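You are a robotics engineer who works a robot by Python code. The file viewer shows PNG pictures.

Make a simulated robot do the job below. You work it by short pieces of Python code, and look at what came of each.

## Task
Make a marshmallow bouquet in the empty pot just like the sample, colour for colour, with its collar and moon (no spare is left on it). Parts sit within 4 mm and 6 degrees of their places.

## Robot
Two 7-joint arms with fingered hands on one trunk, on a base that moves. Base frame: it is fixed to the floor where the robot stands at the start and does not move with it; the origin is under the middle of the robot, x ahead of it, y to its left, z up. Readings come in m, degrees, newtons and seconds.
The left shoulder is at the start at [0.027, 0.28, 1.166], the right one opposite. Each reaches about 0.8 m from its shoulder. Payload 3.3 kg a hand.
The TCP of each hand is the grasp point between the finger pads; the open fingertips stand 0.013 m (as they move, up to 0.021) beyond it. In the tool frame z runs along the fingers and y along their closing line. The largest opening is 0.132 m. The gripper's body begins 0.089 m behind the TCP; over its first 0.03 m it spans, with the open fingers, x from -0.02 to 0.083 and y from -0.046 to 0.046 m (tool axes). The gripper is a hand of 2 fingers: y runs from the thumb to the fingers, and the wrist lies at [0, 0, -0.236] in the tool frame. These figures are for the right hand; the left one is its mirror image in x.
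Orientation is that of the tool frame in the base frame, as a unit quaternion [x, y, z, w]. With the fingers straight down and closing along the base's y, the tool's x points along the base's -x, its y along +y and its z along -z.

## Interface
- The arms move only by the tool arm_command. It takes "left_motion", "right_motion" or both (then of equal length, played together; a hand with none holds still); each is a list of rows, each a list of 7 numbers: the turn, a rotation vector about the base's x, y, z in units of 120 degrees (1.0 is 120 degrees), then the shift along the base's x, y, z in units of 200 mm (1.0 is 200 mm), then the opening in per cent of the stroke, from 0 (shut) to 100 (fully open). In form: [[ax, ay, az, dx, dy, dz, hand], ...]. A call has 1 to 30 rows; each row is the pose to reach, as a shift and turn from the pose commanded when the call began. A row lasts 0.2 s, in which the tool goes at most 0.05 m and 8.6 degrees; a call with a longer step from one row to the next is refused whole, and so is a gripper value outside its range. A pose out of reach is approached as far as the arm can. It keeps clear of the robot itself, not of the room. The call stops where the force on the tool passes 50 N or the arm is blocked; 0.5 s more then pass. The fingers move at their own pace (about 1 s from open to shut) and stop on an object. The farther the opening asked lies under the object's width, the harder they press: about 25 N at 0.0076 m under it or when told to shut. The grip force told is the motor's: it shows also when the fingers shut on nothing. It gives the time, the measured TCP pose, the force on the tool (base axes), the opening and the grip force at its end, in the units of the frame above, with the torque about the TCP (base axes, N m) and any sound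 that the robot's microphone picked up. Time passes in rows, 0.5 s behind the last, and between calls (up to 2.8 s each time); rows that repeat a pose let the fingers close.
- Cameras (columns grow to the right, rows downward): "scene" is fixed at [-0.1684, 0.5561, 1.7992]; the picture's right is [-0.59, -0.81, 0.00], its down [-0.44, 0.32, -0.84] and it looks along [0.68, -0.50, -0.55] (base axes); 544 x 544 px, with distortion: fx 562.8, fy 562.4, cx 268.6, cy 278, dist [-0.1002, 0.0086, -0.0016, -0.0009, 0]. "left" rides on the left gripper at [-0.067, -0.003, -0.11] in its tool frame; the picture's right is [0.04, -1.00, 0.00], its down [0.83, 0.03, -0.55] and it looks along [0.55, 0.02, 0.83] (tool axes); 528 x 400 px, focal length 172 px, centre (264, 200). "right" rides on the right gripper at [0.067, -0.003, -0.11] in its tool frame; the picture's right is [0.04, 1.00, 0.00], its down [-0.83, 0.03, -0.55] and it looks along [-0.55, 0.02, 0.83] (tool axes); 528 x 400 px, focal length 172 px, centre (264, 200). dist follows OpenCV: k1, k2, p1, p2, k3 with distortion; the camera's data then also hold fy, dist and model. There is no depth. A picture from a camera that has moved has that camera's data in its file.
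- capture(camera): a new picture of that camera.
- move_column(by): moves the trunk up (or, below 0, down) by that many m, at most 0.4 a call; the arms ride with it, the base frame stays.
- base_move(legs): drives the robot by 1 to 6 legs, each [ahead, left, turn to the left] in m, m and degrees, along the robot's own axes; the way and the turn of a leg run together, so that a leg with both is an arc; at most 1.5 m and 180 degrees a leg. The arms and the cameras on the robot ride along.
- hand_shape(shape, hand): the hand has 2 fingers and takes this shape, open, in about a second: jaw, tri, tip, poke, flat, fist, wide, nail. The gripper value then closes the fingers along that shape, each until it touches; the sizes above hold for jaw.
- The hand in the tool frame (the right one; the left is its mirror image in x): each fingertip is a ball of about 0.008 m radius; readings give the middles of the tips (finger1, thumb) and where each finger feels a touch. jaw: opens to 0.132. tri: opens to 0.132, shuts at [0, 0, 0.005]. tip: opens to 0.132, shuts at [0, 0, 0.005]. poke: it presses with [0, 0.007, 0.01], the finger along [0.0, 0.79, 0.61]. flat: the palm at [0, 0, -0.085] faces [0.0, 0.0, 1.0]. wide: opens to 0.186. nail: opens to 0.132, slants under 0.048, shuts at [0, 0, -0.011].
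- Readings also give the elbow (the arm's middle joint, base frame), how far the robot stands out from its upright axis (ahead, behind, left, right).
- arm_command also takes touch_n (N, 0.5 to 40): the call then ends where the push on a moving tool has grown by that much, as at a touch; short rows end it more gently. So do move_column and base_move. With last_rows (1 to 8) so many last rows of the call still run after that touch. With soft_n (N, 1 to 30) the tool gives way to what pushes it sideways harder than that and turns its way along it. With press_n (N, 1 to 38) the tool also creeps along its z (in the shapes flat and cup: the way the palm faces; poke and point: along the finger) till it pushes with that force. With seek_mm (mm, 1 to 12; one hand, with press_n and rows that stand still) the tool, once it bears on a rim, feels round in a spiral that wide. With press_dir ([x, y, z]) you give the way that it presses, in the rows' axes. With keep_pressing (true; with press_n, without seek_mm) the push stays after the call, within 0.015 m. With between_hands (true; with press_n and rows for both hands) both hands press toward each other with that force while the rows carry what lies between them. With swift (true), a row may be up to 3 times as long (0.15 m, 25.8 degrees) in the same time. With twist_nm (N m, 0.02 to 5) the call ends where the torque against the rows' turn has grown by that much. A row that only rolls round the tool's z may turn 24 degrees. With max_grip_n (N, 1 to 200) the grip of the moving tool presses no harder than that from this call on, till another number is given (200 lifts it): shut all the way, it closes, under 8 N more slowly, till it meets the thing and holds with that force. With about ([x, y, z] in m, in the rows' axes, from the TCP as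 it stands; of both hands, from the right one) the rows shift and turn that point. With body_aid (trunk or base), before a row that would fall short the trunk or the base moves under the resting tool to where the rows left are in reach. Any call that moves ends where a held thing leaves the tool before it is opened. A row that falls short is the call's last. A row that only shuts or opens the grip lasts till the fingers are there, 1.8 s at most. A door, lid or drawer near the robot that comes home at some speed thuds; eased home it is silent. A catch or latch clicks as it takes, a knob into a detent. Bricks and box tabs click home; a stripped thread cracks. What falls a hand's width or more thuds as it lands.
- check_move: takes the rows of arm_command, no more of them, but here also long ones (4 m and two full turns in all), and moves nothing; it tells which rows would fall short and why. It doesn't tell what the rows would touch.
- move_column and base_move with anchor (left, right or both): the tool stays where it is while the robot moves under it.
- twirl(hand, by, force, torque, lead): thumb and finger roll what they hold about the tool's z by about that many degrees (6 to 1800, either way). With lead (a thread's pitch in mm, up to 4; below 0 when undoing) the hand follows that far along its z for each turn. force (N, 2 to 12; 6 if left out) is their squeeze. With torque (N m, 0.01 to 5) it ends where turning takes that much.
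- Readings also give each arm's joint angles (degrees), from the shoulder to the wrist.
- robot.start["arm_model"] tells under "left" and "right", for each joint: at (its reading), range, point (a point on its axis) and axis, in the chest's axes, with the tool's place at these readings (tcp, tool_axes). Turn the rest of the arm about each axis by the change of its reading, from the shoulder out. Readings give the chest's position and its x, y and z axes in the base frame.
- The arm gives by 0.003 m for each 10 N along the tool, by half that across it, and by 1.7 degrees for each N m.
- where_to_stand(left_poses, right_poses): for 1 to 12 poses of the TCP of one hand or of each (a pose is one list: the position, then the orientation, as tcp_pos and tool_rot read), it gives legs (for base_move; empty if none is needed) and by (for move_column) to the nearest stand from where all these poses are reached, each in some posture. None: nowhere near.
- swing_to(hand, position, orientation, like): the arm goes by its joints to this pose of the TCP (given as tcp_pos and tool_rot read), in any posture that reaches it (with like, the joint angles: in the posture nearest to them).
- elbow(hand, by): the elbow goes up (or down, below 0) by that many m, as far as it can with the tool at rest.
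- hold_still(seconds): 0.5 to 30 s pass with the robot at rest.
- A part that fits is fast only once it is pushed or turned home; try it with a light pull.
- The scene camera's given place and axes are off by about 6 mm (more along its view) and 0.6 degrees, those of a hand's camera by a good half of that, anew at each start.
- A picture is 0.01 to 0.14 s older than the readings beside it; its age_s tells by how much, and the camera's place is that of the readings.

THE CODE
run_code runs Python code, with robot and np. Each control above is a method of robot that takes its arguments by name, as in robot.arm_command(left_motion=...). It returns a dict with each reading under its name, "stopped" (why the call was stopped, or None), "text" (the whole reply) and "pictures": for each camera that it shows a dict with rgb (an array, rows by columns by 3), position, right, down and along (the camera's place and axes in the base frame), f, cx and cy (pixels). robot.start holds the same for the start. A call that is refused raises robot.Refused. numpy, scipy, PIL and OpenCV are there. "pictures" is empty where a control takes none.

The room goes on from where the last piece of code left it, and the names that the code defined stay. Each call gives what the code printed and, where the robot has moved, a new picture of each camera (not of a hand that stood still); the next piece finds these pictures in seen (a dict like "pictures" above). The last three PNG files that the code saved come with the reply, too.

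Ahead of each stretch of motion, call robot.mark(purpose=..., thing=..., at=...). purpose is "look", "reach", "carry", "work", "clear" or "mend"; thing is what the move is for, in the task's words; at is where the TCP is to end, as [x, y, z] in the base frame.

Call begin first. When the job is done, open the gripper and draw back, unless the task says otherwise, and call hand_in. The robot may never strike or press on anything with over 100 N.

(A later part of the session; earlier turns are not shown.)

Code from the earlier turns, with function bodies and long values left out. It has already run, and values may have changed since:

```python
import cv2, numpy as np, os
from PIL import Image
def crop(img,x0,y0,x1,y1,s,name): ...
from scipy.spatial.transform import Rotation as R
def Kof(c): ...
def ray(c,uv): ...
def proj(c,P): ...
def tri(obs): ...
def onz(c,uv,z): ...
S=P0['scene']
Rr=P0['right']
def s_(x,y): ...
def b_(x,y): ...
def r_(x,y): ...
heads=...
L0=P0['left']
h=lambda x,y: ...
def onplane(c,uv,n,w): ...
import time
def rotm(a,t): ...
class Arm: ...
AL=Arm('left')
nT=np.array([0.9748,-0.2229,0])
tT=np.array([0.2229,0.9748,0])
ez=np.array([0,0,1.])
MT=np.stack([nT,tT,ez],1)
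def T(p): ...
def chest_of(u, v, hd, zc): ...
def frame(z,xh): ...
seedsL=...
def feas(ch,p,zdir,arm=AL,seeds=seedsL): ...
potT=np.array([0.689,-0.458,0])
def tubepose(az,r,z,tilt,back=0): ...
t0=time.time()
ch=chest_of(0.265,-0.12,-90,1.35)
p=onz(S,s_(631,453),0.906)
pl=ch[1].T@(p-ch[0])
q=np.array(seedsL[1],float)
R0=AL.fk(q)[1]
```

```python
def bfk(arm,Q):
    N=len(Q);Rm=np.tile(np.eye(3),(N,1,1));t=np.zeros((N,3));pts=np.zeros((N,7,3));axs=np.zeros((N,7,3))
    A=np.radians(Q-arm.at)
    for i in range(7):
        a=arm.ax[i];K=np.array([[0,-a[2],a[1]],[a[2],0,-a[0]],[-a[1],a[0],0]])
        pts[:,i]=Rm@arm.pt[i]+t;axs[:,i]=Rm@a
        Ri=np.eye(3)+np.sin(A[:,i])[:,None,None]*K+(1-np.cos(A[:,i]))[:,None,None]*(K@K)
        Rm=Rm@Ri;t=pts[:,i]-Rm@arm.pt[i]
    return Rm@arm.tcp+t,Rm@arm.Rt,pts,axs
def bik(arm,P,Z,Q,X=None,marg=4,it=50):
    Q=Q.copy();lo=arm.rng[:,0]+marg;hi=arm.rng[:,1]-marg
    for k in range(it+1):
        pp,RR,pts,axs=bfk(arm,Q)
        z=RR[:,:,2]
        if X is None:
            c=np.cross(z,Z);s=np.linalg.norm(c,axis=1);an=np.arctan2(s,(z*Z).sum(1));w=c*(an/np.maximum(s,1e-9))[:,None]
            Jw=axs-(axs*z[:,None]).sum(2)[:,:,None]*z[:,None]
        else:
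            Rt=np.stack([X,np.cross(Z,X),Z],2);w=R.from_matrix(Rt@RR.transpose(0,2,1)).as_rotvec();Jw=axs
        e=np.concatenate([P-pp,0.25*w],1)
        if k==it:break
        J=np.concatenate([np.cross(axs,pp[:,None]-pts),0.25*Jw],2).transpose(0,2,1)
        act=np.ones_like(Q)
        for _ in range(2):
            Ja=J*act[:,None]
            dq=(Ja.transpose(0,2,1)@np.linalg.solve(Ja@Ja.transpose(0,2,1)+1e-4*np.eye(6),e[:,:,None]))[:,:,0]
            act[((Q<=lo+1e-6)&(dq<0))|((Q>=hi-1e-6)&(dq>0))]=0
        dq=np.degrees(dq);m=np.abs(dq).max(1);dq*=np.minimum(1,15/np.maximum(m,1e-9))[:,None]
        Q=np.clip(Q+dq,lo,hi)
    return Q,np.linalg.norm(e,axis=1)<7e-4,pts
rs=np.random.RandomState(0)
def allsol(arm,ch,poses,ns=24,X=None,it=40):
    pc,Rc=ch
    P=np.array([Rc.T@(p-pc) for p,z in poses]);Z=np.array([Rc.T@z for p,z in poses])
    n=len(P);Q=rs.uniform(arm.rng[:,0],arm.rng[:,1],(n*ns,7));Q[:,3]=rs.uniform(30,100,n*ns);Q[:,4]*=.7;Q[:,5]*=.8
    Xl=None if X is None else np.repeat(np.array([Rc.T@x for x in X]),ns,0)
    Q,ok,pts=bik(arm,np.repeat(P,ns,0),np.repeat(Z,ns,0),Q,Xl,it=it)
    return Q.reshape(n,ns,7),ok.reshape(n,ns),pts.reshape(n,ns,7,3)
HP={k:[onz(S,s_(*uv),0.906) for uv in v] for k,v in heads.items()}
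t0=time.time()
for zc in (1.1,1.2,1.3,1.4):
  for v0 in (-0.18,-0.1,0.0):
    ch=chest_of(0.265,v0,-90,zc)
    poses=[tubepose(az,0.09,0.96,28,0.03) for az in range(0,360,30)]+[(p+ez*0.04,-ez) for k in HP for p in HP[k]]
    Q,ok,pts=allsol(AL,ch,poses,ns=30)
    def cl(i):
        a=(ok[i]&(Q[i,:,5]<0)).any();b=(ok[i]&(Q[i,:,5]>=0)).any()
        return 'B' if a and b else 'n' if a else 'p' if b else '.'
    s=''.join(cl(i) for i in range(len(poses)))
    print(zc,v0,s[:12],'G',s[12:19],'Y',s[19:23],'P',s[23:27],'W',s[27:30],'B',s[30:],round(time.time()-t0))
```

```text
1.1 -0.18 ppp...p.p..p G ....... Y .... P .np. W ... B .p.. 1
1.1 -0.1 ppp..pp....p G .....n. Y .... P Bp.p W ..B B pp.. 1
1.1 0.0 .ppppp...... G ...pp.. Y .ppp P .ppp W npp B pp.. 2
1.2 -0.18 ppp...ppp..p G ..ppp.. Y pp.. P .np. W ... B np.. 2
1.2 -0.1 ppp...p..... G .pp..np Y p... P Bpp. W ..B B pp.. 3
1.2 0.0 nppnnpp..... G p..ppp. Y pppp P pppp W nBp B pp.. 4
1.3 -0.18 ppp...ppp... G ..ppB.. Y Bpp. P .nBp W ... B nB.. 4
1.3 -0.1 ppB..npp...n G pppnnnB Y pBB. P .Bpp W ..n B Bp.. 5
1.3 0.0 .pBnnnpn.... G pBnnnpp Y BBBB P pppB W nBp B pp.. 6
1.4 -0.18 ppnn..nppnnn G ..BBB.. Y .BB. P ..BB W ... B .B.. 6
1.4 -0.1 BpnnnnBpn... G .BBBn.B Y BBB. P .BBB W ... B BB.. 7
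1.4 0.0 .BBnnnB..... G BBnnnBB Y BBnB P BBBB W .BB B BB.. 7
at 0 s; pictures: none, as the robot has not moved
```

```python
def Rx(a):
    a=np.asarray(a,float);c,s=np.cos(a),np.sin(a);o=np.ones_like(a);z=np.zeros_like(a);return np.stack([np.stack([o,z,z],-1),np.stack([z,c,-s],-1),np.stack([z,s,c],-1)],-2)
def Ry(a):
    a=np.asarray(a,float);c,s=np.cos(a),np.sin(a);o=np.ones_like(a);z=np.zeros_like(a);return np.stack([np.stack([c,z,s],-1),np.stack([z,o,z],-1),np.stack([-s,z,c],-1)],-2)
def Rz(a):
    a=np.asarray(a,float);c,s=np.cos(a),np.sin(a);o=np.ones_like(a);z=np.zeros_like(a);return np.stack([np.stack([c,-s,z],-1),np.stack([s,c,z],-1),np.stack([z,z,o],-1)],-2)
SH=np.array([0.0169,0.2816,0.0005]);vE=np.array([0.0285,0,-0.291]);v5=np.array([-0.0285,0,-0.198]);v6=np.array([0,0,-0.0708]);LT=0.2363
T0=np.array([[0,1,0],[1,0,0],[0,0,-1.]]).T
J5=np.radians(np.arange(-84,84.1,2.0));RNG=AL.rng
def unit(v): return v/np.linalg.norm(v,axis=-1,keepdims=True)
def aik(p,z,x=None):
    """chest frame; returns joints (n,7), elbows (n,3), margin (n)"""
    W=p-LT*z-SH;D=np.linalg.norm(W)
    f=v5+Rx(J5)@v6
    # |vE+Ry(-j4) f|^2=D^2
    A=vE[0]*f[:,0]+vE[2]*f[:,2];Bc=-vE[0]*f[:,2]+vE[2]*f[:,0]
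    C=(D*D-vE@vE-(f*f).sum(1))/2;rr=np.hypot(A,Bc);m=np.abs(C)<rr
    if not m.any(): return np.zeros((0,7)),np.zeros((0,3)),np.zeros(0)
    j5=J5[m];j4=np.arctan2(Bc[m],A[m])+np.arccos(C[m]/rr[m]);R4=Ry(-j4);w=vE+(R4@f[m][:,:,None])[:,:,0]
    R45=R4@Rx(j5);wl=(R45.transpose(0,2,1)@w[:,:,None])[:,:,0]
    # z=(sin j6,0,-cos j6)
    c=W@z;rr=np.hypot(wl[:,0],wl[:,2]);m=np.abs(c)<rr
    out=[];el=[]
    for sg in (1,-1):
        j6=np.arctan2(wl[m,0],-wl[m,2])+sg*np.arccos(c/rr[m]);R456=R45[m]@Ry(-j6);zz=-R456[:,:,2]
        a1=unit(w[m]);a2=unit(np.cross(a1,zz));Fa=np.stack([a1,a2,np.cross(a1,a2)],2)
        b1=unit(W);b2=unit(np.cross(b1,z));Fb=np.stack([b1,b2,np.cross(b1,b2)],1)
        Rs=Fb@Fa.transpose(0,2,1)
        if x is None: j7=np.zeros_like(j6)
        else:
            xl=((Rs@R456).transpose(0,2,1)@x);j7=np.arctan2(-xl[:,0],xl[:,1])
        for br in (0,1):
            j2=np.arcsin(np.clip(-Rs[:,1,2],-1,1))
            if br: j2=np.pi-j2
            cs=np.sign(np.cos(j2))
            j1=-np.arctan2(Rs[:,0,2]*cs,Rs[:,2,2]*cs);j3=np.arctan2(Rs[:,1,0]*cs,Rs[:,1,1]*cs)
            out.append(np.degrees(np.stack([j1,j2,j3,j4[m],j5[m],j6,j7],1)));el.append(SH+Rs@vE)
    Q=np.concatenate(out);El=np.concatenate(el);Q[:,5]=(Q[:,5]+180)%360-180
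    mg=np.minimum(Q-RNG[:,0],RNG[:,1]-Q);mg[:,3]=np.minimum(Q[:,3]-18,144-Q[:,3]);mg=mg.min(1)
    k=mg>=0
    return Q[k],El[k],mg[k]
pp,RR,_,_=AL.fk(AL.at);Q,El,mg=aik(pp,RR[:,2],RR[:,0]);print(Q[np.argmin(np.abs(Q-AL.at).sum(1))],AL.at)
def fam(Q): return np.where(Q[:,5]<0,0,1)+2*(Q[:,1]>90)   # 0 n-low,1 p-low,2 n-high,3 p-high
def best(ch,p,z,x=None):
    Q,El,mg=aik(ch[1].T@(p-ch[0]),ch[1].T@z,None if x is None else ch[1].T@x);f=fam(Q)
    return [mg[f==i].max() if (f==i).any() else -1 for i in range(4)]
def sym(m): return '.' if m<0 else str(min(9,int(m/3)))
for zc in (1.1,1.25,1.4):
  for v0 in (-0.18,-0.1,0.0):
    ch=chest_of(0.265,v0,-90,zc)
    poses=[tubepose(az,0.09,0.96,28,0.03) for az in range(0,360,30)]+[(p+ez*0.04,-ez) for k in HP for p in HP[k]]
    M=np.array([best(ch,*p) for p in poses])
    for i in range(4):
        s=''.join(sym(m) for m in M[:,i])
        print(zc,v0,i,s[:12],'G',s[12:19],'Y',s[19:23],'P',s[23:27],'W',s[27:30],'B',s[30:])
```

```text
[ 160.4883   -2.8381 -108.7771   88.2456  -68.       68.818   -86.5398] [ 160.61   -2.92 -109.26   88.41  -67.06   69.05  -86.02]
1.1 -0.18 0 ............ G ....... Y .... P .... W ... B ....
1.1 -0.18 1 443...403... G ....... Y .... P .... W ... B ....
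1.1 -0.18 2 ............ G ......0 Y .... P .0.. W ... B 1...
1.1 -0.18 3 463.......14 G ...0... Y 0... P ..30 W ... B .5..
1.1 -0.1 0 ............ G ....... Y .... P .... W ... B ....
1.1 -0.1 1 .55..12.0... G ....... Y .... P .... W ... B ....
1.1 -0.1 2 ............ G ....... Y .... P .... W ... B ....
1.1 -0.1 3 676........1 G .0..... Y .... P 1101 W ..2 B 43..
1.1 0.0 0 ............ G ....... Y .... P .... W ... B ....
1.1 0.0 1 .363330..... G ...23.. Y .25. P ..04 W ... B .1..
1.1 0.0 2 ............ G ....... Y .... P .... W 0.. B ....
1.1 0.0 3 .6943....... G ....0.. Y .022 P 0123 W 053 B 34..
1.25 -0.18 0 ............ G ....... Y 1... P ..1. W ... B .2..
1.25 -0.18 1 692...3220.. G ....... Y .... P .... W ... B ....
1.25 -0.18 2 ............ G ......0 Y 1... P .22. W ... B 42..
1.25 -0.18 3 992........3 G ..443.. Y 242. P ..32 W ... B .5..
1.25 -0.1 0 .....0...... G 0...... Y .... P 1... W ..2 B 1...
1.25 -0.1 1 085...31.... G ....... Y .... P .... W ... B ....
1.25 -0.1 2 ............ G .....1. Y .... P 3... W ..4 B 1...
1.25 -0.1 3 695......... G 14420.4 Y 321. P 0323 W ... B 55..
1.25 0.0 0 ..0324...... G ....... Y .... P .... W 03. B ....
1.25 0.0 1 .67..22..... G ...33.. Y .47. P ..47 W ... B 16..
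1.25 0.0 2 ...32....... G ....... Y .... P .... W 43. B ....
1.25 0.0 3 .89......... G 42.2332 Y 1473 P 2359 W .65 B 68..
1.4 -0.18 0 ..81.03...0. G ..033.. Y .24. P ..05 W ... B .1..
1.4 -0.18 1 86.....33... G ....... Y ..0. P ...1 W ... B ....
1.4 -0.18 2 ..81.0...... G ..058.. Y 046. P ..24 W ... B .1..
1.4 -0.18 3 .9.......... G ..169.. Y .69. P ..09 W ... B ....
1.4 -0.1 0 1.74223.1... G .2346.0 Y 557. P .276 W ... B 48..
1.4 -0.1 1 59....12.... G ....... Y 0... P ..37 W ... B .3..
1.4 -0.1 2 ..931....... G .4699.1 Y 479. P .346 W ... B 33..
1.4 -0.1 3 .2.......... G .485..3 Y 896. P .499 W ... B 28..
1.4 0.0 0 .398741..... G 3469945 Y 7892 P 7532 W .38 B 75..
1.4 0.0 1 .99...3..... G .....00 Y .... P 3799 W .01 B 82..
1.4 0.0 2 ............ G 6999946 Y 9693 P 4502 W .33 B 45..
1.4 0.0 3 ..1......... G 87...89 Y 91.2 P 9999 W ..6 B 99..
at 0 s; pictures: none, as the robot has not moved
```

```python
def umax(hd):
    a=np.radians(abs(hd));return 0.505-(0.17*np.cos(a)+0.16*np.sin(a)+0.08)
def slant(d,psi_dir,al):
    """d: stick's up axis; psi_dir: way that the hand points across it; returns tool z and the left tool x (camera above)"""
    e=unit(psi_dir-d*(psi_dir@d));a=np.radians(al)
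    return -d*np.cos(a)+e*np.sin(a), e
def scan(ch,p,d,al,rng=range(-60,61,15)):
    sh=ch[0]+ch[1]@SH;b=p-sh;b[2]=0;b=unit(b);o=[]
    for ps in rng:
        z,e=slant(d,rotm(ez,np.radians(ps))@b,al);o.append(best(ch,p,z)[0])
    return np.array(o)
for al in (30,45):
 for hd in (-45,-65,-90):
  for zc in (1.2,1.35):
   for vs in (-0.12,-0.03):
    a=np.radians(hd);v0=vs-0.28*np.cos(a)
    ch=chest_of(umax(hd),v0,hd,zc)
    poses=[tubepose(az,0.09,0.96,28,0.03) for az in range(0,360,30)]+[(p+ez*0.04,-ez) for k in HP for p in HP[k]]
    s=''.join(sym(scan(ch,p,-z,al,(-30,0,30)).max()) for p,z in poses)
    print(al,hd,zc,vs,s[:12],'G',s[12:19],'Y',s[19:23],'P',s[23:27],'W',s[27:30],'B',s[30:])
```

```text
30 -45 1.2 -0.12 .051...7..10 G 9999999 Y 9992 P 9999 W ..8 B 99..
30 -45 1.2 -0.03 329500641... G 9998699 Y 9999 P 9999 W 399 B 99..
30 -45 1.35 -0.12 599855567566 G 9999969 Y 999. P 3999 W ... B 69..
30 -45 1.35 -0.03 799987963... G 9999999 Y 9998 P 9999 W ..9 B 99..
30 -65 1.2 -0.12 .02...06.... G 8998579 Y 9999 P 9999 W 299 B 99..
30 -65 1.2 -0.03 .471..52.232 G 9963199 Y 9869 P 9999 W 999 B 9939
30 -65 1.35 -0.12 599524367243 G 9999999 Y 9996 P 9999 W .39 B 99..
30 -65 1.35 -0.03 6998557764.6 G 9999799 Y 9999 P 9999 W 899 B 99..
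30 -90 1.2 -0.12 .3.......... G 2375133 Y 8855 P 4999 W 468 B 99.5
30 -90 1.2 -0.03 .83..140.00. G 662..89 Y 6308 P 9975 W 599 B 9976
30 -90 1.35 -0.12 976312256223 G 7898679 Y 9998 P 9999 W 599 B 99.4
30 -90 1.35 -0.03 899644565666 G 9975399 Y 9869 P 9999 W 999 B 9979
45 -45 1.2 -0.12 4961..048301 G 9999799 Y 9999 P 9999 W 099 B 99..
45 -45 1.2 -0.03 499521494456 G 9986399 Y 9979 P 9999 W 999 B 99.8
45 -45 1.35 -0.12 999997689889 G 9999999 Y 9991 P 9999 W ..7 B 99..
45 -45 1.35 -0.03 999999999557 G 9999999 Y 9999 P 9999 W 299 B 99..
45 -65 1.2 -0.12 842....27202 G 9996399 Y 9979 P 9999 W 999 B 99.9
45 -65 1.2 -0.03 8862.1285232 G 9741.99 Y 8639 P 9998 W 999 B 9999
45 -65 1.35 -0.12 999776469999 G 9999999 Y 9999 P 9999 W 199 B 99..
45 -65 1.35 -0.03 999987799999 G 9998699 Y 9999 P 9999 W 999 B 9929
45 -90 1.2 -0.12 60.....13203 G 4963059 Y 9625 P 9996 W 899 B 9969
45 -90 1.2 -0.03 882..0164103 G 740..97 Y 41.9 P 9853 W 999 B 9899
45 -90 1.35 -0.12 986453369999 G 9999699 Y 7789 P 9999 W 899 B 9949
45 -90 1.35 -0.03 999966799899 G 9676499 Y 9879 P 9999 W 999 B 9999
at 0 s; pictures: none, as the robot has not moved
```

```python
for al in (30,37):
 for hd in (-55,-65,-75):
  for zc in (1.38,1.45):
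   for vs in (-0.08,-0.03):
    a=np.radians(hd);v0=vs-0.28*np.cos(a)
    ch=chest_of(umax(hd),v0,hd,zc)
    poses=[tubepose(az,0.09,0.96,28,0.03) for az in range(0,360,30)]+[(p+ez*0.02,-ez) for k in HP for p in HP[k]]
    s=''.join(sym(scan(ch,p,-z,al,(-30,0,30)).max()) for p,z in poses)
    print(al,hd,zc,vs,s[:12],'G',s[12:19],'Y',s[19:23],'P',s[23:27],'W',s[27:30],'B',s[30:])
HD=-68;U0=umax(HD);V0=-0.06-0.28*np.cos(np.radians(HD));ZC=1.39
ch=chest_of(U0,V0,HD,ZC);print(U0,V0,ch[0])
for tl in (10,20,30):
  for ang in (-15,-30):
    b=MT@np.array([np.cos(np.radians(ang)),np.sin(np.radians(ang)),0])
    z,e=slant(ez,b,tl);Rt=frame(z,b);p=MT@np.array([0.77,-0.37,1.13])
    Q,El,mg=aik(ch[1].T@(p-ch[0]),ch[1].T@z,ch[1].T@Rt[:,0]);k=fam(Q)==0
    if k.any(): i=np.argmax(np.where(k,mg,-1));print(tl,ang,Q[i],mg[i],El[i])
```

```text
30 -55 1.38 -0.08 699976876747 G 9999999 Y 999. P 9999 W ..5 B 99..
30 -55 1.38 -0.03 999988986... G 9999999 Y 9999 P 9999 W .39 B 99..
30 -55 1.45 -0.08 9999999983.. G 9999909 Y 999. P .899 W ... B .7..
30 -55 1.45 -0.03 399999995... G 9999999 Y 999. P 7999 W ... B 69..
30 -65 1.38 -0.08 699855776777 G 9999999 Y 9997 P 9999 W .39 B 99..
30 -65 1.38 -0.03 899978977..3 G 9999999 Y 9999 P 9999 W 199 B 99..
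30 -65 1.45 -0.08 999999999717 G 9999979 Y 999. P 6999 W ... B 89..
30 -65 1.45 -0.03 999999997... G 9999999 Y 9994 P 9999 W ..7 B 99..
30 -75 1.38 -0.08 899755766676 G 9999899 Y 9999 P 9999 W .99 B 99..
30 -75 1.38 -0.03 6999678785.8 G 9998899 Y 9999 P 9999 W 999 B 99.2
30 -75 1.45 -0.08 999999999979 G 9999999 Y 999. P 9999 W ..7 B 99..
30 -75 1.45 -0.03 999999999... G 9999999 Y 9999 P 9999 W .69 B 99..
37 -55 1.38 -0.08 999987789889 G 9999999 Y 9995 P 9999 W ..9 B 99..
37 -55 1.38 -0.03 9999999985.5 G 9999899 Y 9999 P 9999 W .89 B 99..
37 -55 1.45 -0.08 999999999858 G 9999959 Y 999. P 2999 W ... B 49..
37 -55 1.45 -0.03 999999997... G 9999999 Y 999. P 9999 W ..2 B 99..
37 -65 1.38 -0.08 999976689788 G 9999999 Y 9999 P 9999 W .89 B 99..
37 -65 1.38 -0.03 999988999859 G 9999799 Y 9999 P 9999 W 799 B 99..
37 -65 1.45 -0.08 999999999999 G 9999999 Y 999. P 8999 W ..4 B 99..
37 -65 1.45 -0.03 9999999990.3 G 9999999 Y 9997 P 9999 W .29 B 99..
37 -75 1.38 -0.08 999976689768 G 9999999 Y 9999 P 9999 W 599 B 99..
37 -75 1.38 -0.03 999988988999 G 9999899 Y 9999 P 9999 W 999 B 99.7
37 -75 1.45 -0.08 999999999999 G 9999999 Y 9995 P 9999 W .19 B 99..
37 -75 1.45 -0.03 999999999518 G 9999999 Y 9999 P 9999 W .99 B 99..
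0.21296746238860897 -0.16488984615645536 [ 0.1721 -0.2161  1.39  ]
10 -30 [ 110.6198   58.9585 -109.9174  102.7301  -84.       -0.1074   80.4452] 0.0 [0.1823 0.5171 0.0523]
20 -15 [ 125.7071   48.4212 -136.1888  113.2728  -72.       -4.556   110.9633] 10.811229864178927 [0.1977 0.4862 0.1051]
20 -30 [ 125.2229   55.8771 -132.3633  116.2435  -72.       -8.2694   93.1406] 12.0 [0.1756 0.5107 0.089 ]
30 -15 [ 124.5616   42.4252 -138.8617  120.9375  -74.      -15.2992  124.325 ] 8.13826869488176 [0.2164 0.4641 0.1119]
30 -30 [ 125.5828   52.9519 -136.5702  125.6336  -72.      -21.831   104.7146] 10.429813996595414 [0.1842 0.5021 0.0948]
at 0 s; pictures: none, as the robot has not moved
```

```python
def swivel(p,z,El):
    W=unit(p-LT*z-SH);dn=unit(-ez+W*W[2]);lf=np.cross(ez,W);lf=unit(lf);e=El-SH
    return np.degrees(np.arctan2(e@lf,e@dn))
def swv(ch,p,z,x=None,mm=3):
    pl,zl=ch[1].T@(p-ch[0]),ch[1].T@z
    Q,El,mg=aik(pl,zl,None if x is None else ch[1].T@x);k=mg>=mm;sw=swivel(pl,zl,El)
    s=''
    for a in range(-90,270,10):
        m=k&(np.abs((sw-a+180)%360-180)<=6);lo=(m&(Q[:,1]<90)).any();hi=(m&(Q[:,1]>90)).any()
        s+='B' if lo and hi else 'l' if lo else 'h' if hi else '.'
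    return s
def show(hd,zc,vs,al):
    a=np.radians(hd);ch=chest_of(umax(hd),vs-0.28*np.cos(a),hd,zc);sh=ch[0]+ch[1]@SH
    print('hd',hd,'zc',zc,'vs',vs,'al',al);print('       in       down     out      up')
    L=[('t%d'%az,)+tubepose(az,0.09,0.96,28,0.03) for az in range(0,360,45)]+[('mid',)+tubepose(0,0,1.08,0)]+[(k+str(i),HP[k][i]+ez*0.02,-ez) for k,i in [('G',4),('G',0),('P',3),('W',0),('B',0)]]
    for n,p,z in L:
        b=p-sh;b[2]=0;b=unit(b);zz,e=slant(-z,b,al);print('%-6s'%n,swv(ch,p,zz))
show(-68,1.40,-0.04,37);show(-68,1.46,-0.06,40);show(-50,1.40,0.0,45)
```

```text
hd -68 zc 1.4 vs -0.04 al 37
       in       down     out      up
t0     l.llllllllllllllllllllll.....llllll.
t45    .lll.....llllllllllllll.......ll....
t90    ........llllllllBBllll..........ll..
t135   ......llllllllll.....lll............
t180   ......lllll.....llll................
t225   ..........lllllll..lllllll..........
t270   ...llllllllllllllll.......ll.lll....
t315   .lllllllllllllll.........lll........
mid    ......lllllll....lllllll............
G4     ....lllll...llll....................
G0     ....llllllllllllll............BBl...
P3     l..lllllllllllll..ll.......B.......l
W0     ..lllllllBBBBBBBBBB....lllBBBBBl....
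B0     ...lllllllllllll...BBl.....B........
hd -68 zc 1.46 vs -0.06 al 40
       in       down     out      up
t0     llllllllllll.lllllllllll......llll..
t45    lllll.llllllllllllllllll.........lll
t90    ........llllllllBBllll..........l...
t135   ......lllllllllll......ll...........
t180   .....lllllllllll.llllll.............
t225   .......l.lllllllllll.llll...........
t270   .lllllllllllllllllll.l.lll....ll.ll.
t315   llllllllllllllllll......ll.ll......l
mid    ......llllllll.llllllll.............
G4     .....llllllllllllll..lllllBBBlll....
G0     .......l.l.lll.l....ll.......B.B.ll.
P3     .........l.................l........
W0     ....................................
B0     ....lllllllllll..B.l..ll.lBlll......
hd -50 zc 1.4 vs 0.0 al 45
       in       down     out      up
t0     lllllllllllll.llllllllll.....lll.l.l
t45    .....l..lllllllllllllll..........l..
t90    .......lllllllllllllll........l.....
t135   ......lllllllllllll.................
t180   ......lllllllll.llllllll............
t225   ........llllllllllll..lll...........
t270   ....................................
t315   ....................................
mid    ......llllllll.lllllllll............
G4     .lllll..lllllllllllllllBBll.........
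G0     .....l...l...l.............B........
P3     ...ll....l....ll.....l..............
W0     ....................................
B0     ...lllllllllllll....l.llll........l.
at 0 s; pictures: none, as the robot has not moved
```

```python
HD=-68;U0=umax(HD);V0=-0.045-0.28*np.cos(np.radians(HD));ZC=1.42
ch=chest_of(U0,V0,HD,ZC);print(U0,V0,ch[0])
b=MT@np.array([np.cos(np.radians(-22)),np.sin(np.radians(-22)),0])
z,e=slant(ez,b,20);Rt=frame(z,b);p=MT@np.array([0.84,-0.385,1.11])
pl=ch[1].T@(p-ch[0]);Rl=ch[1].T@Rt
Q,El,mg=aik(pl,Rl[:,2],Rl[:,0]);sw=swivel(pl,Rl[:,2],El)
for i in np.argsort(sw):
    if abs(sw[i])<60: print(round(sw[i]),Q[i].round(),mg[i].round())
st=robot.start
pc=np.array(st['chest position']);Rc=rotm(ez,np.radians(-0.2))
pnow=pc+Rc@pl;qnow=R.from_matrix(Rc@Rl).as_quat();print(pnow,T(pnow),qnow)
```

```text
0.21296746238860897 -0.14988984615645534 [ 0.1755 -0.2015  1.42  ]
-9 [  36.    6.   38.   93.  -54. -115.  -34.] 0.0
-8 [  36.    7.   37.   93.  -52. -114.  -35.] 1.0
-7 [  35.    7.   36.   94.  -50. -114.  -36.] 1.0
-6 [  35.    7.   35.   94.  -48. -114.  -38.] 1.0
-6 [  34.    8.   34.   94.  -46. -114.  -39.] 1.0
-5 [  34.    8.   33.   95.  -44. -113.  -40.] 2.0
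-4 [  33.    8.   32.   95.  -42. -113.  -41.] 2.0
-4 [  33.    9.   32.   95.  -40. -113.  -42.] 2.0
-3 [  32.    9.   31.   95.  -38. -113.  -43.] 2.0
-2 [  32.   10.   30.   96.  -36. -112.  -44.] 3.0
-2 [  32.   10.   29.   96.  -34. -112.  -45.] 3.0
-1 [  31.   10.   28.   96.  -32. -112.  -46.] 3.0
0 [  31.   11.   27.   96.  -30. -112.  -47.] 3.0
0 [  31.   11.   26.   96.  -28. -112.  -48.] 3.0
1 [  30.   12.   25.   97.  -26. -111.  -49.] 4.0
2 [  30.   12.   24.   97.  -24. -111.  -50.] 4.0
2 [  30.   13.   24.   97.  -22. -111.  -51.] 4.0
3 [  29.   13.   23.   97.  -20. -111.  -52.] 4.0
3 [  29.   13.   22.   97.  -18. -111.  -54.] 4.0
4 [  29.   14.   21.   97.  -16. -111.  -55.] 4.0
5 [  28.   14.   20.   97.  -14. -111.  -56.] 4.0
5 [  28.   15.   19.   97.  -12. -111.  -57.] 4.0
6 [  28.   15.   18.   97.  -10. -111.  -58.] 4.0
7 [  28.   16.   17.   98.   -8. -111.  -59.] 4.0
7 [  28.   16.   16.   98.   -6. -111.  -60.] 4.0
8 [  27.   17.   15.   98.   -4. -111.  -61.] 4.0
9 [  27.   17.   15.   98.   -2. -111.  -62.] 4.0
9 [  27.   18.   14.   98.    0. -111.  -63.] 4.0
10 [  27.   18.   13.   98.    2. -111.  -64.] 4.0
10 [  27.   19.   12.   98.    4. -111.  -65.] 4.0
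11 [  27.   19.   11.   98.    6. -111.  -66.] 4.0
12 [  27.   20.   10.   98.    8. -111.  -67.] 4.0
12 [  27.   20.    9.   97.   10. -111.  -68.] 4.0
13 [  27.   21.    8.   97.   12. -111.  -69.] 4.0
14 [  27.   21.    7.   97.   14. -111.  -70.] 4.0
14 [  27.   22.    6.   97.   16. -111.  -72.] 4.0
15 [  27.   22.    5.   97.   18. -111.  -73.] 4.0
15 [  27.   23.    4.   97.   20. -111.  -74.] 4.0
16 [  27.   23.    3.   97.   22. -111.  -75.] 4.0
17 [  27.   24.    2.   97.   24. -111.  -76.] 4.0
17 [  27.   24.    1.   97.   26. -111.  -77.] 4.0
18 [  27.   25.    0.   96.   28. -112.  -78.] 3.0
19 [  27.   25.   -1.   96.   30. -112.  -79.] 3.0
19 [  27.   26.   -2.   96.   32. -112.  -80.] 3.0
20 [  28.   26.   -3.   96.   34. -112.  -81.] 3.0
21 [  28.   27.   -4.   96.   36. -112.  -82.] 3.0
21 [  28.   28.   -5.   95.   38. -113.  -83.] 2.0
22 [  28.   28.   -6.   95.   40. -113.  -84.] 2.0
23 [  29.   29.   -7.   95.   42. -113.  -85.] 2.0
23 [  29.   29.   -8.   95.   44. -113.  -86.] 2.0
24 [  29.   30.   -9.   94.   46. -114.  -87.] 1.0
25 [  29.   30.  -10.   94.   48. -114.  -89.] 1.0
25 [  30.   31.  -12.   94.   50. -114.  -90.] 1.0
26 [  30.   31.  -13.   93.   52. -114.  -91.] 1.0
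27 [  31.   32.  -14.   93.   54. -115.  -92.] 0.0
[0.4567 0.4897 0.8553] [0.336  0.5792 0.8553] [ 0.9072  0.3832  0.16   -0.0676]
at 0 s; pictures: none, as the robot has not moved
```

```python
z,e=slant(ez,b,24);Rt=frame(z,b);p=MT@np.array([0.85,-0.385,1.11])
pl=ch[1].T@(p-ch[0]);Rl=ch[1].T@Rt
Q,El,mg=aik(pl,Rl[:,2],Rl[:,0]);sw=swivel(pl,Rl[:,2],El);i=np.argmin(np.abs(sw-10));print(Q[i])
pnow=pc+Rc@pl;qnow=R.from_matrix(Rc@Rl).as_quat()
robot.mark(purpose='reach',thing='collar',at=pnow.tolist())
r=robot.swing_to(hand='left',position=pnow.tolist(),orientation=qnow.tolist(),like=Q[i].tolist())
print(r['text'])
import pickle
LOG=[]
def snap(tag,cams=('left','right','scene')):
    d={'tag':tag}
    for c in cams:
        rr=robot.capture(camera=c);d[c]=rr['pictures'][c];d['r']={k:v for k,v in rr.items() if k!='pictures'}
    LOG.append(d);pickle.dump(LOG,open('log.pkl','wb'));return d
d=snap('ready');print(d['r'].keys())
crop(d['scene']['rgb'],310,190,470,350,6,'a.png')
```

```text
[  25.1991   17.9593   14.5405   99.2264   -4.     -106.8794  -59.6358]
t: 6.3
left_tcp_pos: [0.4615, 0.4997, 0.8553]
left_tool_rot: [0.902, 0.378, 0.194, -0.081]
left_contact_force: [-0.4, -0.6, 1.4]
left_wrist_torque: [0.0, 0.01, 0.0]
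left_opening: 0.132
left_gripper_force: 0.0
left_shape: jaw
left_fingertips: [[0.0004, 0.074, 0.0047], [-0.0005, -0.0741, 0.005]]
left_joint angles: [27.1, 17.7, 14.6, 100.1, -4.3, -107.3, -59.8]
left_elbow: [0.1699, 0.3785, 0.9283]
right_tcp_pos: [0.3068, -0.2716, 1.1187]
right_tool_rot: [0.0, 1.0, 0.0, -0.001]
right_contact_force: [-0.3, 0.5, -0.4]
right_wrist_torque: [0.0, 0.01, -0.01]
right_opening: 0.132
right_gripper_force: 0.0
right_shape: jaw
right_fingertips: [[-0.0001, 0.0742, 0.0053], [0.0003, -0.0737, 0.0048]]
right_joint angles: [-21.9, 146.4, 60.2, 113.8, -81.5, 52.4, 69.4]
right_elbow: [0.1414, -0.4232, 1.3955]
trunk travel left (down, up): [-0.447, 0.314]
robot x, y, heading: [0.0021, 0.0001, -0.2]
stands out: [0.529, 0.28, 0.567, 0.491]
chest position: [0.0105, 0.0009, 1.1655]
chest axes: [[0.9993, 0.0, -0.0372], [0.0, 1.0, -0.0004], [0.0372, 0.0004, 0.9993]]
dict_keys(['stopped', 'text', 'taken'])
at 6 s; pictures: scene, left, a.png
```

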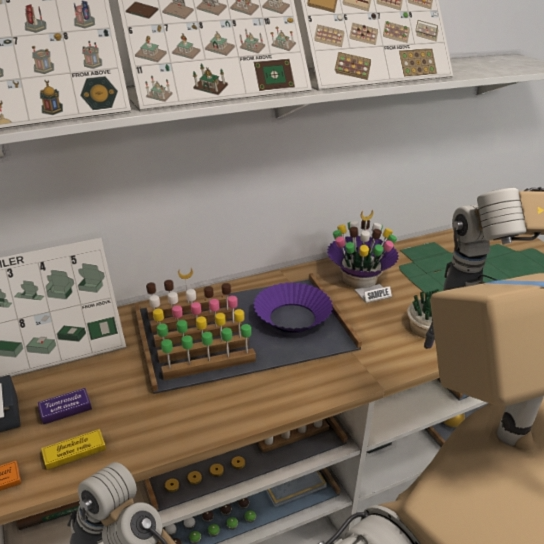

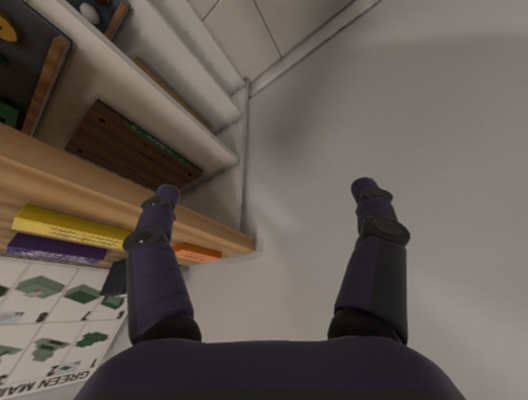

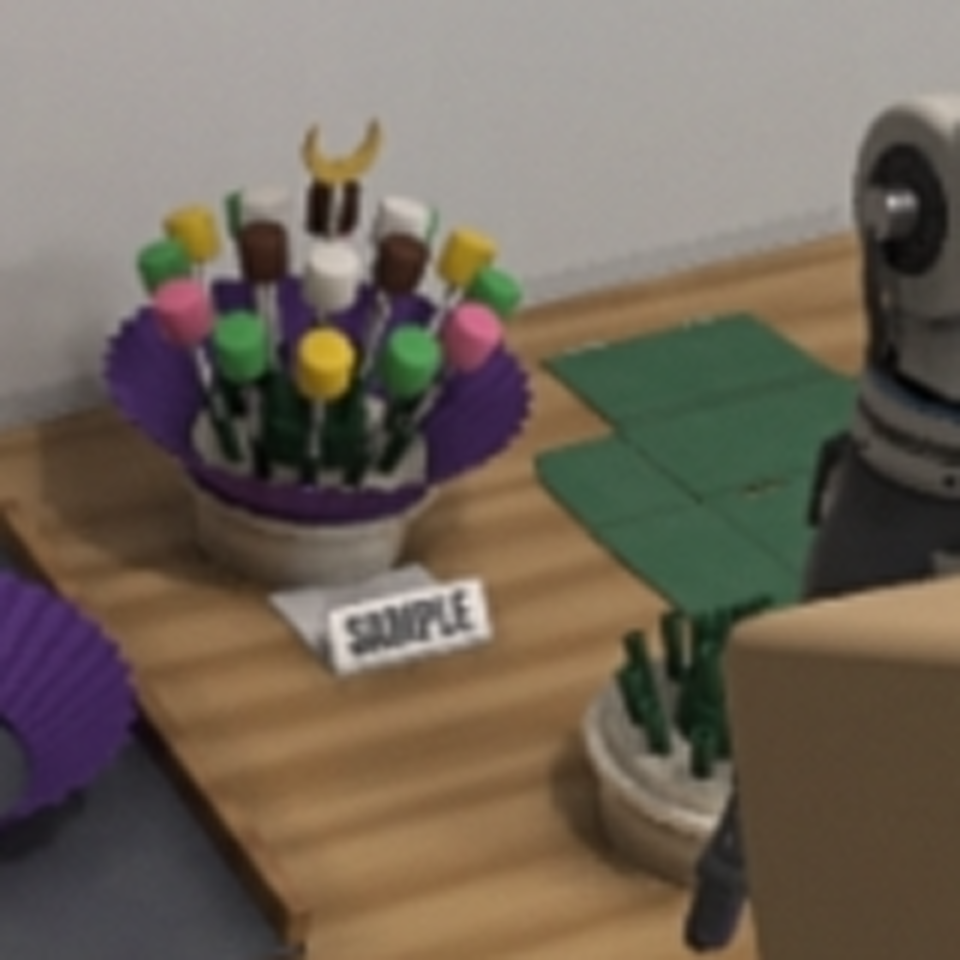

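```python
def avg(cam,n=4):
    L=[robot.capture(camera=cam)['pictures'][cam] for _ in range(n)]
    c=dict(L[0]);c['rgb']=np.mean([l['rgb'].astype(np.float32) for l in L],0).round().astype(np.uint8)
    c['spread']=float(np.std([l['rgb'].astype(np.float32) for l in L],0).mean());c['pspread']=np.ptp([l['position'] for l in L],axis=0)
    return c
def snap(tag,r,cams=('left','right','scene'),n=3):
    d={'tag':tag,'r':{k:v for k,v in r.items() if k not in('pictures',)}}
    for c in cams: d[c]=avg(c,n)
    LOG.append(d);pickle.dump(LOG,open('log.pkl','wb'));return d
LOG=[]
d0=snap('ready',r);print(d0['scene']['spread'],d0['left']['spread'],d0['left']['pspread'])
tgt=MT@np.array([U0,V0,0]);hd_t=HD-12.88
robot.mark(purpose='reach',thing='collar',at=[0.80,0.01,1.11])
r=robot.move_column(by=0.255);print(r['stopped'],r['chest position'],r['left_tcp_pos'])
def leg_to(r,tgt,hd_t,fr=1.0):
    x,y,hh=r['robot x, y, heading'];th=np.radians(hd_t-hh);dp=rotm(ez,-np.radians(hh))[:2,:2]@(np.array(tgt[:2])-[x,y])
    V=np.eye(2) if abs(th)<1e-4 else np.array([[np.sin(th),-(1-np.cos(th))],[1-np.cos(th),np.sin(th)]])/th
    a=np.linalg.solve(V,dp);return [a[0]*fr,a[1]*fr,np.degrees(th)*fr]
lg=leg_to(r,tgt,hd_t,0.5);print(tgt,hd_t,lg)
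r=robot.base_move(legs=[lg]);print(r['text'])
d1=snap('half',r)
crop(d1['left']['rgb'],0,0,528,400,2,'a.png')
```

```text
0.562835156917572 2.3374063968658447 [0. 0. 0.]
None [0.0044, 0.0006, 1.4206] [0.4608, 0.4995, 1.1101]
[ 0.1742 -0.1936  0.    ] -80.88 [np.float64(0.13958489128883067), np.float64(-0.01921617202676965), np.float64(-40.339999999999996)]
t: 12.4
left_tcp_pos: [0.8, -0.0034, 1.1099]
left_tool_rot: [0.978, 0.033, 0.208, -0.007]
left_contact_force: [0.5, 0.2, 0.7]
left_wrist_torque: [-0.03, 0.02, 0.0]
left_opening: 0.132
left_gripper_force: 0.0
left_shape: jaw
left_fingertips: [[0.0004, 0.074, 0.0047], [-0.0005, -0.0741, 0.005]]
left_joint angles: [26.8, 16.3, 17.2, 98.2, -12.3, -106.9, -54.8]
left_elbow: [0.4991, 0.0973, 1.1836]
right_tcp_pos: [0.1702, -0.4742, 1.3731]
right_tool_rot: [0.358, 0.934, 0.0, 0.0]
right_contact_force: [-0.6, 0.6, 0.8]
right_wrist_torque: [0.04, 0.0, -0.01]
right_opening: 0.132
right_gripper_force: 0.1
right_shape: jaw
right_fingertips: [[-0.0001, 0.0742, 0.0053], [0.0003, -0.0737, 0.0048]]
right_joint angles: [-25.9, 146.3, 62.2, 112.2, -83.9, 51.4, 68.0]
right_elbow: [-0.0495, -0.4786, 1.6444]
trunk travel left (down, up): [-0.702, 0.059]
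robot x, y, heading: [0.1275, -0.0694, -41.9]
stands out: [0.528, 0.306, 0.567, 0.49]
chest position: [0.1266, -0.071, 1.4212]
chest axes: [[0.7444, -0.6678, -0.003], [0.6678, 0.7444, -0.0004], [0.0025, -0.0017, 1.0]]
at 12 s; pictures: scene, right, left, a.png
```

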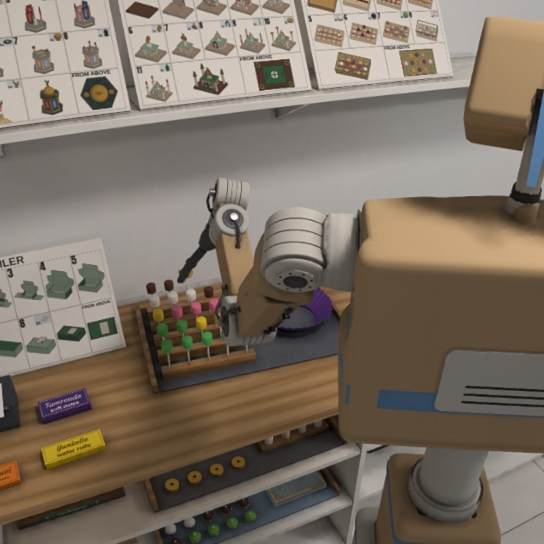

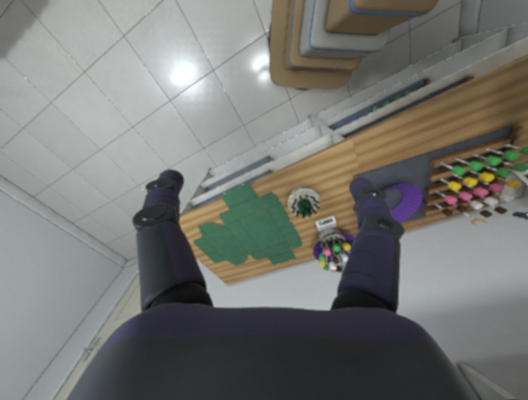

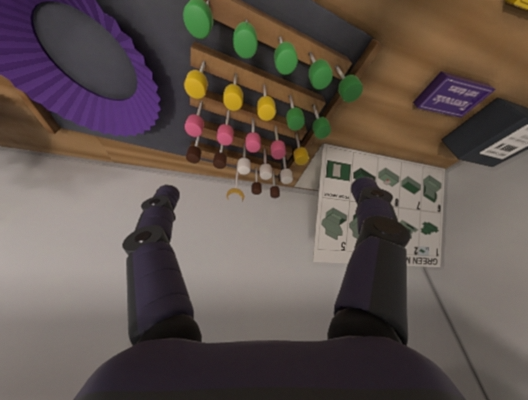

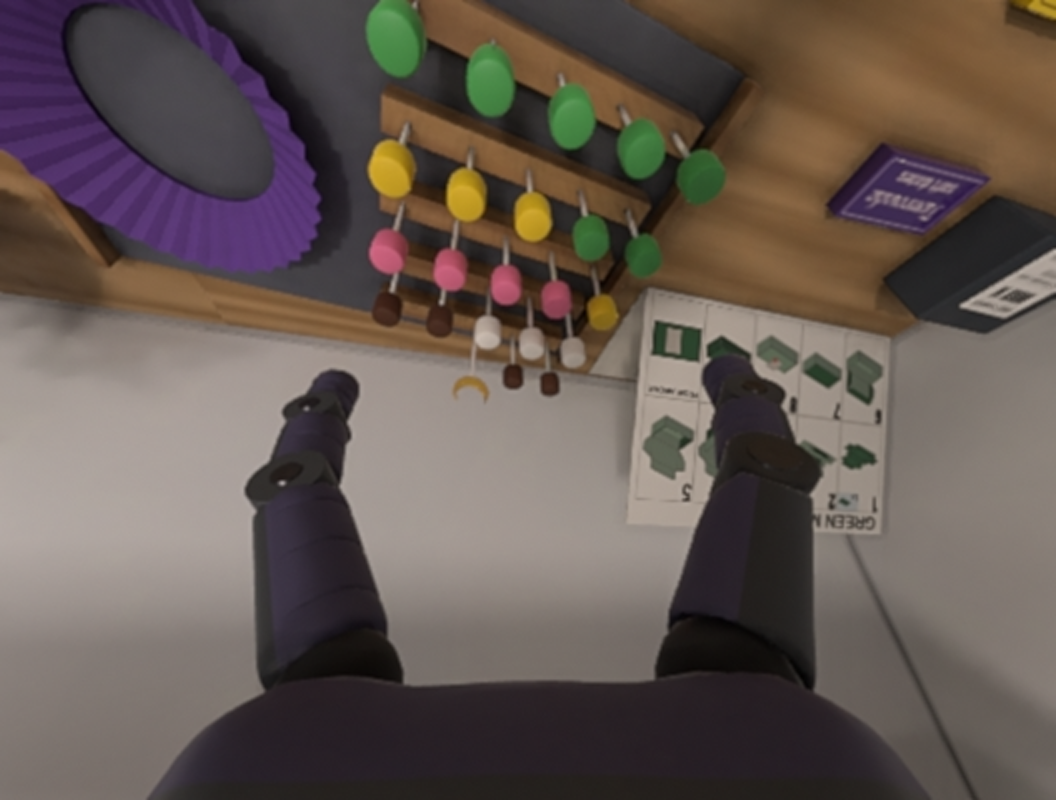

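```python
def crop(img,x0,y0,x1,y1,s,name,gain=1.0,gam=1.0,grid=0,marks=None):
    c=cv2.resize(img[y0:y1,x0:x1],None,fx=s,fy=s,interpolation=cv2.INTER_CUBIC).astype(np.float32)
    c=(np.clip(c*gain/255,0,1)**gam*255).astype(np.uint8).copy()
    if grid:
        for x in range((x0//grid+1)*grid,x1,grid):
            X=int((x-x0+.5)*s-.5);cv2.line(c,(X,0),(X,8),(255,255,0),1);cv2.putText(c,str(x),(X-12,20),0,0.4,(255,255,0),1)
        for y in range((y0//grid+1)*grid,y1,grid):
            Y=int((y-y0+.5)*s-.5);cv2.line(c,(0,Y),(8,Y),(255,255,0),1);cv2.putText(c,str(y),(10,Y+4),0,0.4,(255,255,0),1)
    if marks is not None:
        for m in marks:
            pts,col=m[0],m[1];pts=(np.atleast_2d(pts)-[x0,y0]+.5)*s-.5
            if len(m)>2 and m[2]=='l': cv2.polylines(c,[np.round(pts*16).astype(np.int32)],False,col,1,cv2.LINE_AA,4)
            else:
                for p in pts: cv2.circle(c,(int(p[0]*16),int(p[1]*16)),32,col,-1,cv2.LINE_AA,4)
    if name: Image.fromarray(c).save(name)
    return c
crop(d1['right']['rgb'],275,175,375,280,9,'a.png',grid=10)
crop(d0['scene']['rgb'],320,200,420,300,10,'b.png',grid=10,gam=0.8)
```

```text
at 12 s; pictures: a.png, b.png
```

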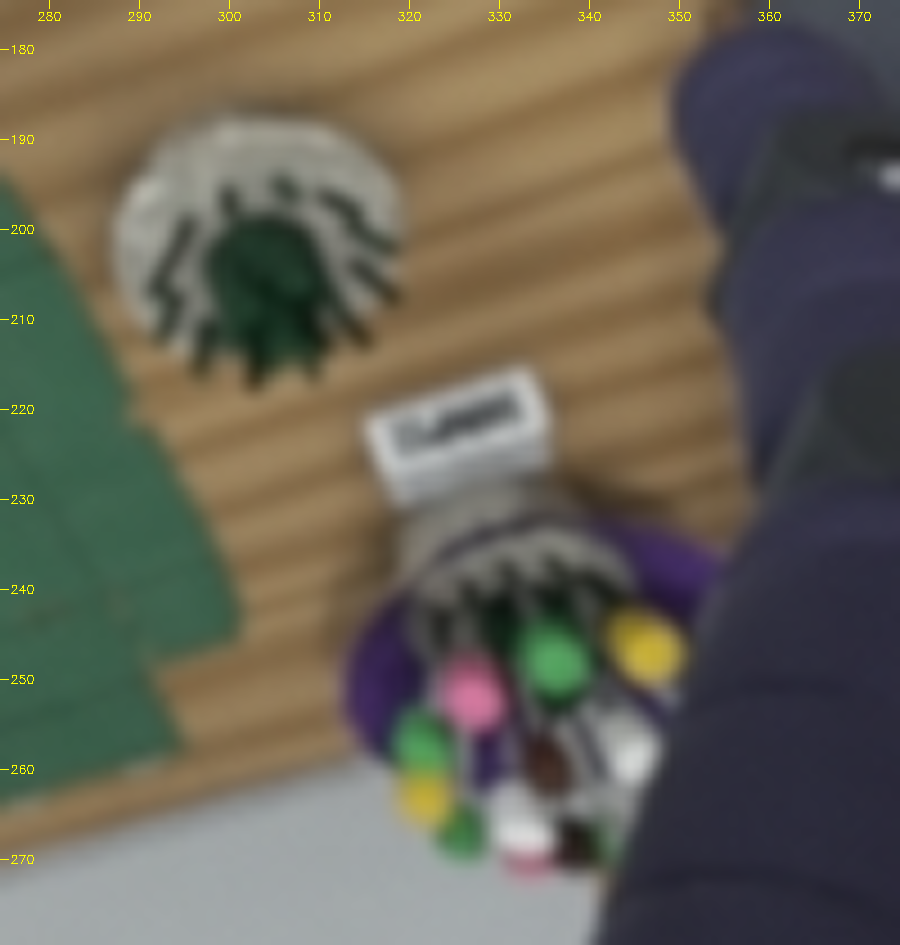

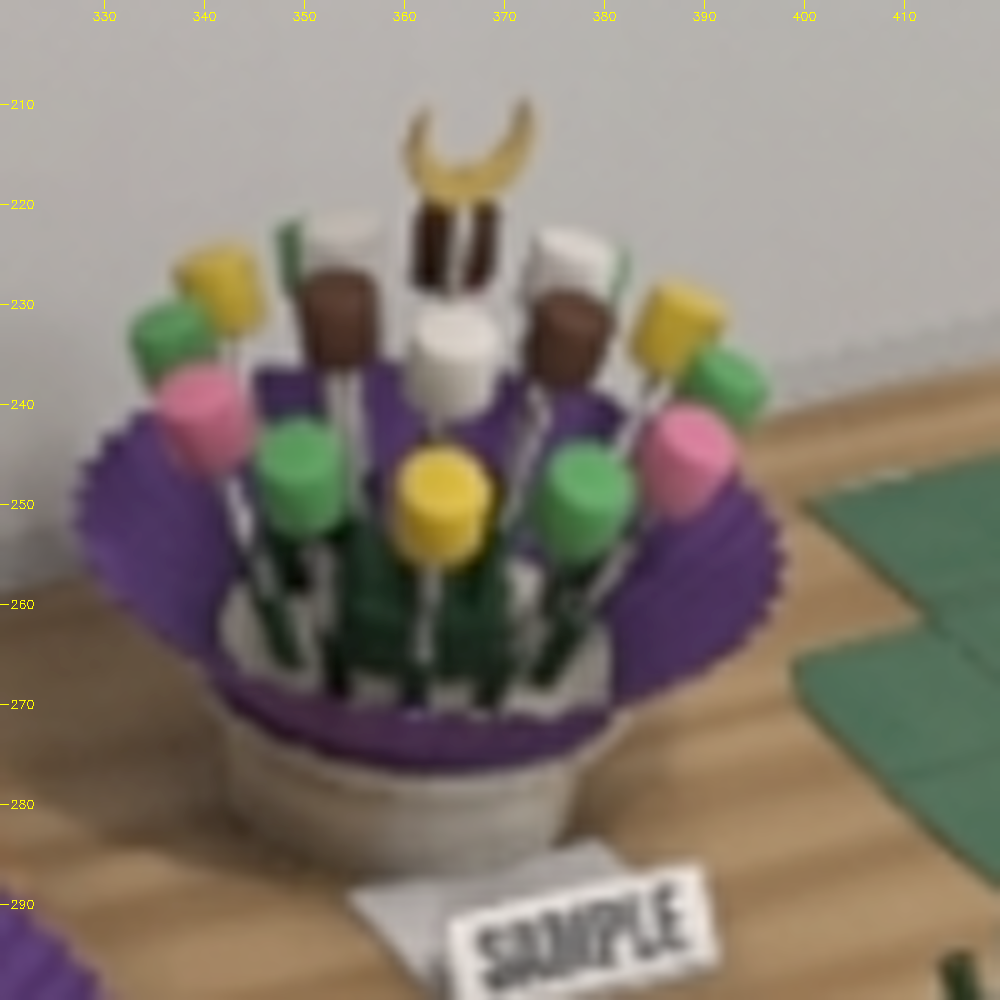

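```python
S0=d0['scene'];R1=d1['right'];L1=d1['left']
for n,a,b_2 in [('Y front',(363.4,249.9),(346,246.3)),('G',(377.5,249.4),(335.7,247.9)),('P',(387.6,245.1),(327,251.9)),('G',(391.5,238),(321.4,257.5)),('Y',(386.8,232),(321.7,263)),('W',(364.5,235.3),(344.5,257.5)),('B',(376,233),(335,259.7)),('W',(376.5,226),(332.7,265.5))]:
    p,e=tri([(S0,a),(R1,b_2)]);print(n,T(p),e)
for z in (0.83,0.84,0.85): print('pot',z,T(onz(R1,(303,202),z)),T(onz(S0,(362,263),z)), T(onz(S0,(407,313),z)))
print(T(tri([(S0,s_(631,453)),(L1,h(396,38))])[0]),T(tri([(S0,s_(234,530)),(L1,h(700,176))])[0]),T(tri([(S0,s_(173,306)),(L1,h(573,351))])[0]),T(tri([(S0,s_(328,185)),(L1,h(471,381))])[0]))
```

```text
Y front [ 0.928  -0.3315  0.9487] [array([0.5, 1.5]), array([0.5, 1. ])]
G [ 0.9198 -0.3761  0.9457] [array([0.4, 1.2]), array([0.4, 0.8])]
P [ 0.9303 -0.4195  0.945 ] [array([0.4, 1.2]), array([0.4, 0.8])]
G [ 0.9609 -0.4547  0.9448] [array([0.5, 1.7]), array([0.5, 1.1])]
Y [ 1.0043 -0.4658  0.9429] [array([0.4, 1.4]), array([0.4, 1. ])]
W [ 0.9676 -0.3567  0.9733] [array([0.4, 1.4]), array([0.5, 1. ])]
B [ 0.9693 -0.3996  0.9704] [array([0.4, 1.6]), array([0.5, 1.1])]
W [ 0.9995 -0.42    0.9757] [array([0.4, 1.6]), array([0.5, 1.1])]
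pot 0.83 [ 0.6888 -0.4317  0.83  ] [ 1.0352 -0.4027  0.83  ] [ 0.745  -0.3785  0.83  ]
pot 0.84 [ 0.6815 -0.4311  0.84  ] [ 1.0215 -0.3934  0.84  ] [ 0.7343 -0.3694  0.84  ]
pot 0.85 [ 0.6741 -0.4305  0.85  ] [ 1.0079 -0.384   0.85  ] [ 0.7236 -0.3603  0.85  ]
[0.7478 0.1062 0.9215] [0.7731 0.3107 0.9104] [0.9956 0.2924 0.8953] [1.1094 0.1729 0.8793]
at 12 s; pictures: none, as the robot has not moved
```

```python
V0=-0.025-0.28*np.cos(np.radians(HD));tgt=MT@np.array([U0,V0,0])
lg=leg_to(r,tgt,hd_t+1.0);print(tgt,lg)
robot.mark(purpose='look',thing='sample',at=(MT@np.array([0.85,-0.365,1.11])).tolist())
r=robot.base_move(legs=[[float(x) for x in lg]]);print(r['text'])
d2=snap('stand',r)
crop(d2['left']['rgb'],0,0,528,400,2,'a.png',gam=0.8)
crop(d2['right']['rgb'],0,0,528,400,2,'b.png')
```

```text
[ 0.1786 -0.1741  0.    ] [np.float64(0.11850451990130319), np.float64(-0.006357177555557462), np.float64(-37.98)]
t: 15.2
left_tcp_pos: [0.7502, -0.5365, 1.1102]
left_tool_rot: [0.936, -0.285, 0.199, 0.06]
left_contact_force: [0.0, -0.3, 0.1]
left_wrist_torque: [0.04, 0.02, -0.02]
left_opening: 0.132
left_gripper_force: 0.2
left_shape: jaw
left_fingertips: [[0.0004, 0.074, 0.0047], [-0.0005, -0.0741, 0.005]]
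left_joint angles: [26.9, 16.3, 17.2, 98.0, -12.3, -106.8, -54.7]
left_elbow: [0.5704, -0.2723, 1.1863]
right_tcp_pos: [-0.0342, -0.5229, 1.3722]
right_tool_rot: [0.64, 0.769, 0.001, 0.0]
right_contact_force: [0.9, 0.6, -0.3]
right_wrist_torque: [-0.02, 0.03, 0.04]
right_opening: 0.132
right_gripper_force: 0.0
right_shape: jaw
right_fingertips: [[-0.0001, 0.0742, 0.0053], [0.0003, -0.0737, 0.0048]]
right_joint angles: [-26.0, 146.5, 62.1, 112.0, -83.9, 51.3, 67.8]
right_elbow: [-0.2086, -0.3908, 1.6463]
trunk travel left (down, up): [-0.702, 0.059]
robot x, y, heading: [0.1749, -0.174, -79.5]
stands out: [0.529, 0.31, 0.567, 0.489]
chest position: [0.1779, -0.1763, 1.4194]
chest axes: [[0.1808, -0.9835, -0.0035], [0.9835, 0.1808, -0.0003], [0.001, -0.0034, 1.0]]
at 15 s; pictures: scene, right, left, a.png, b.png
```

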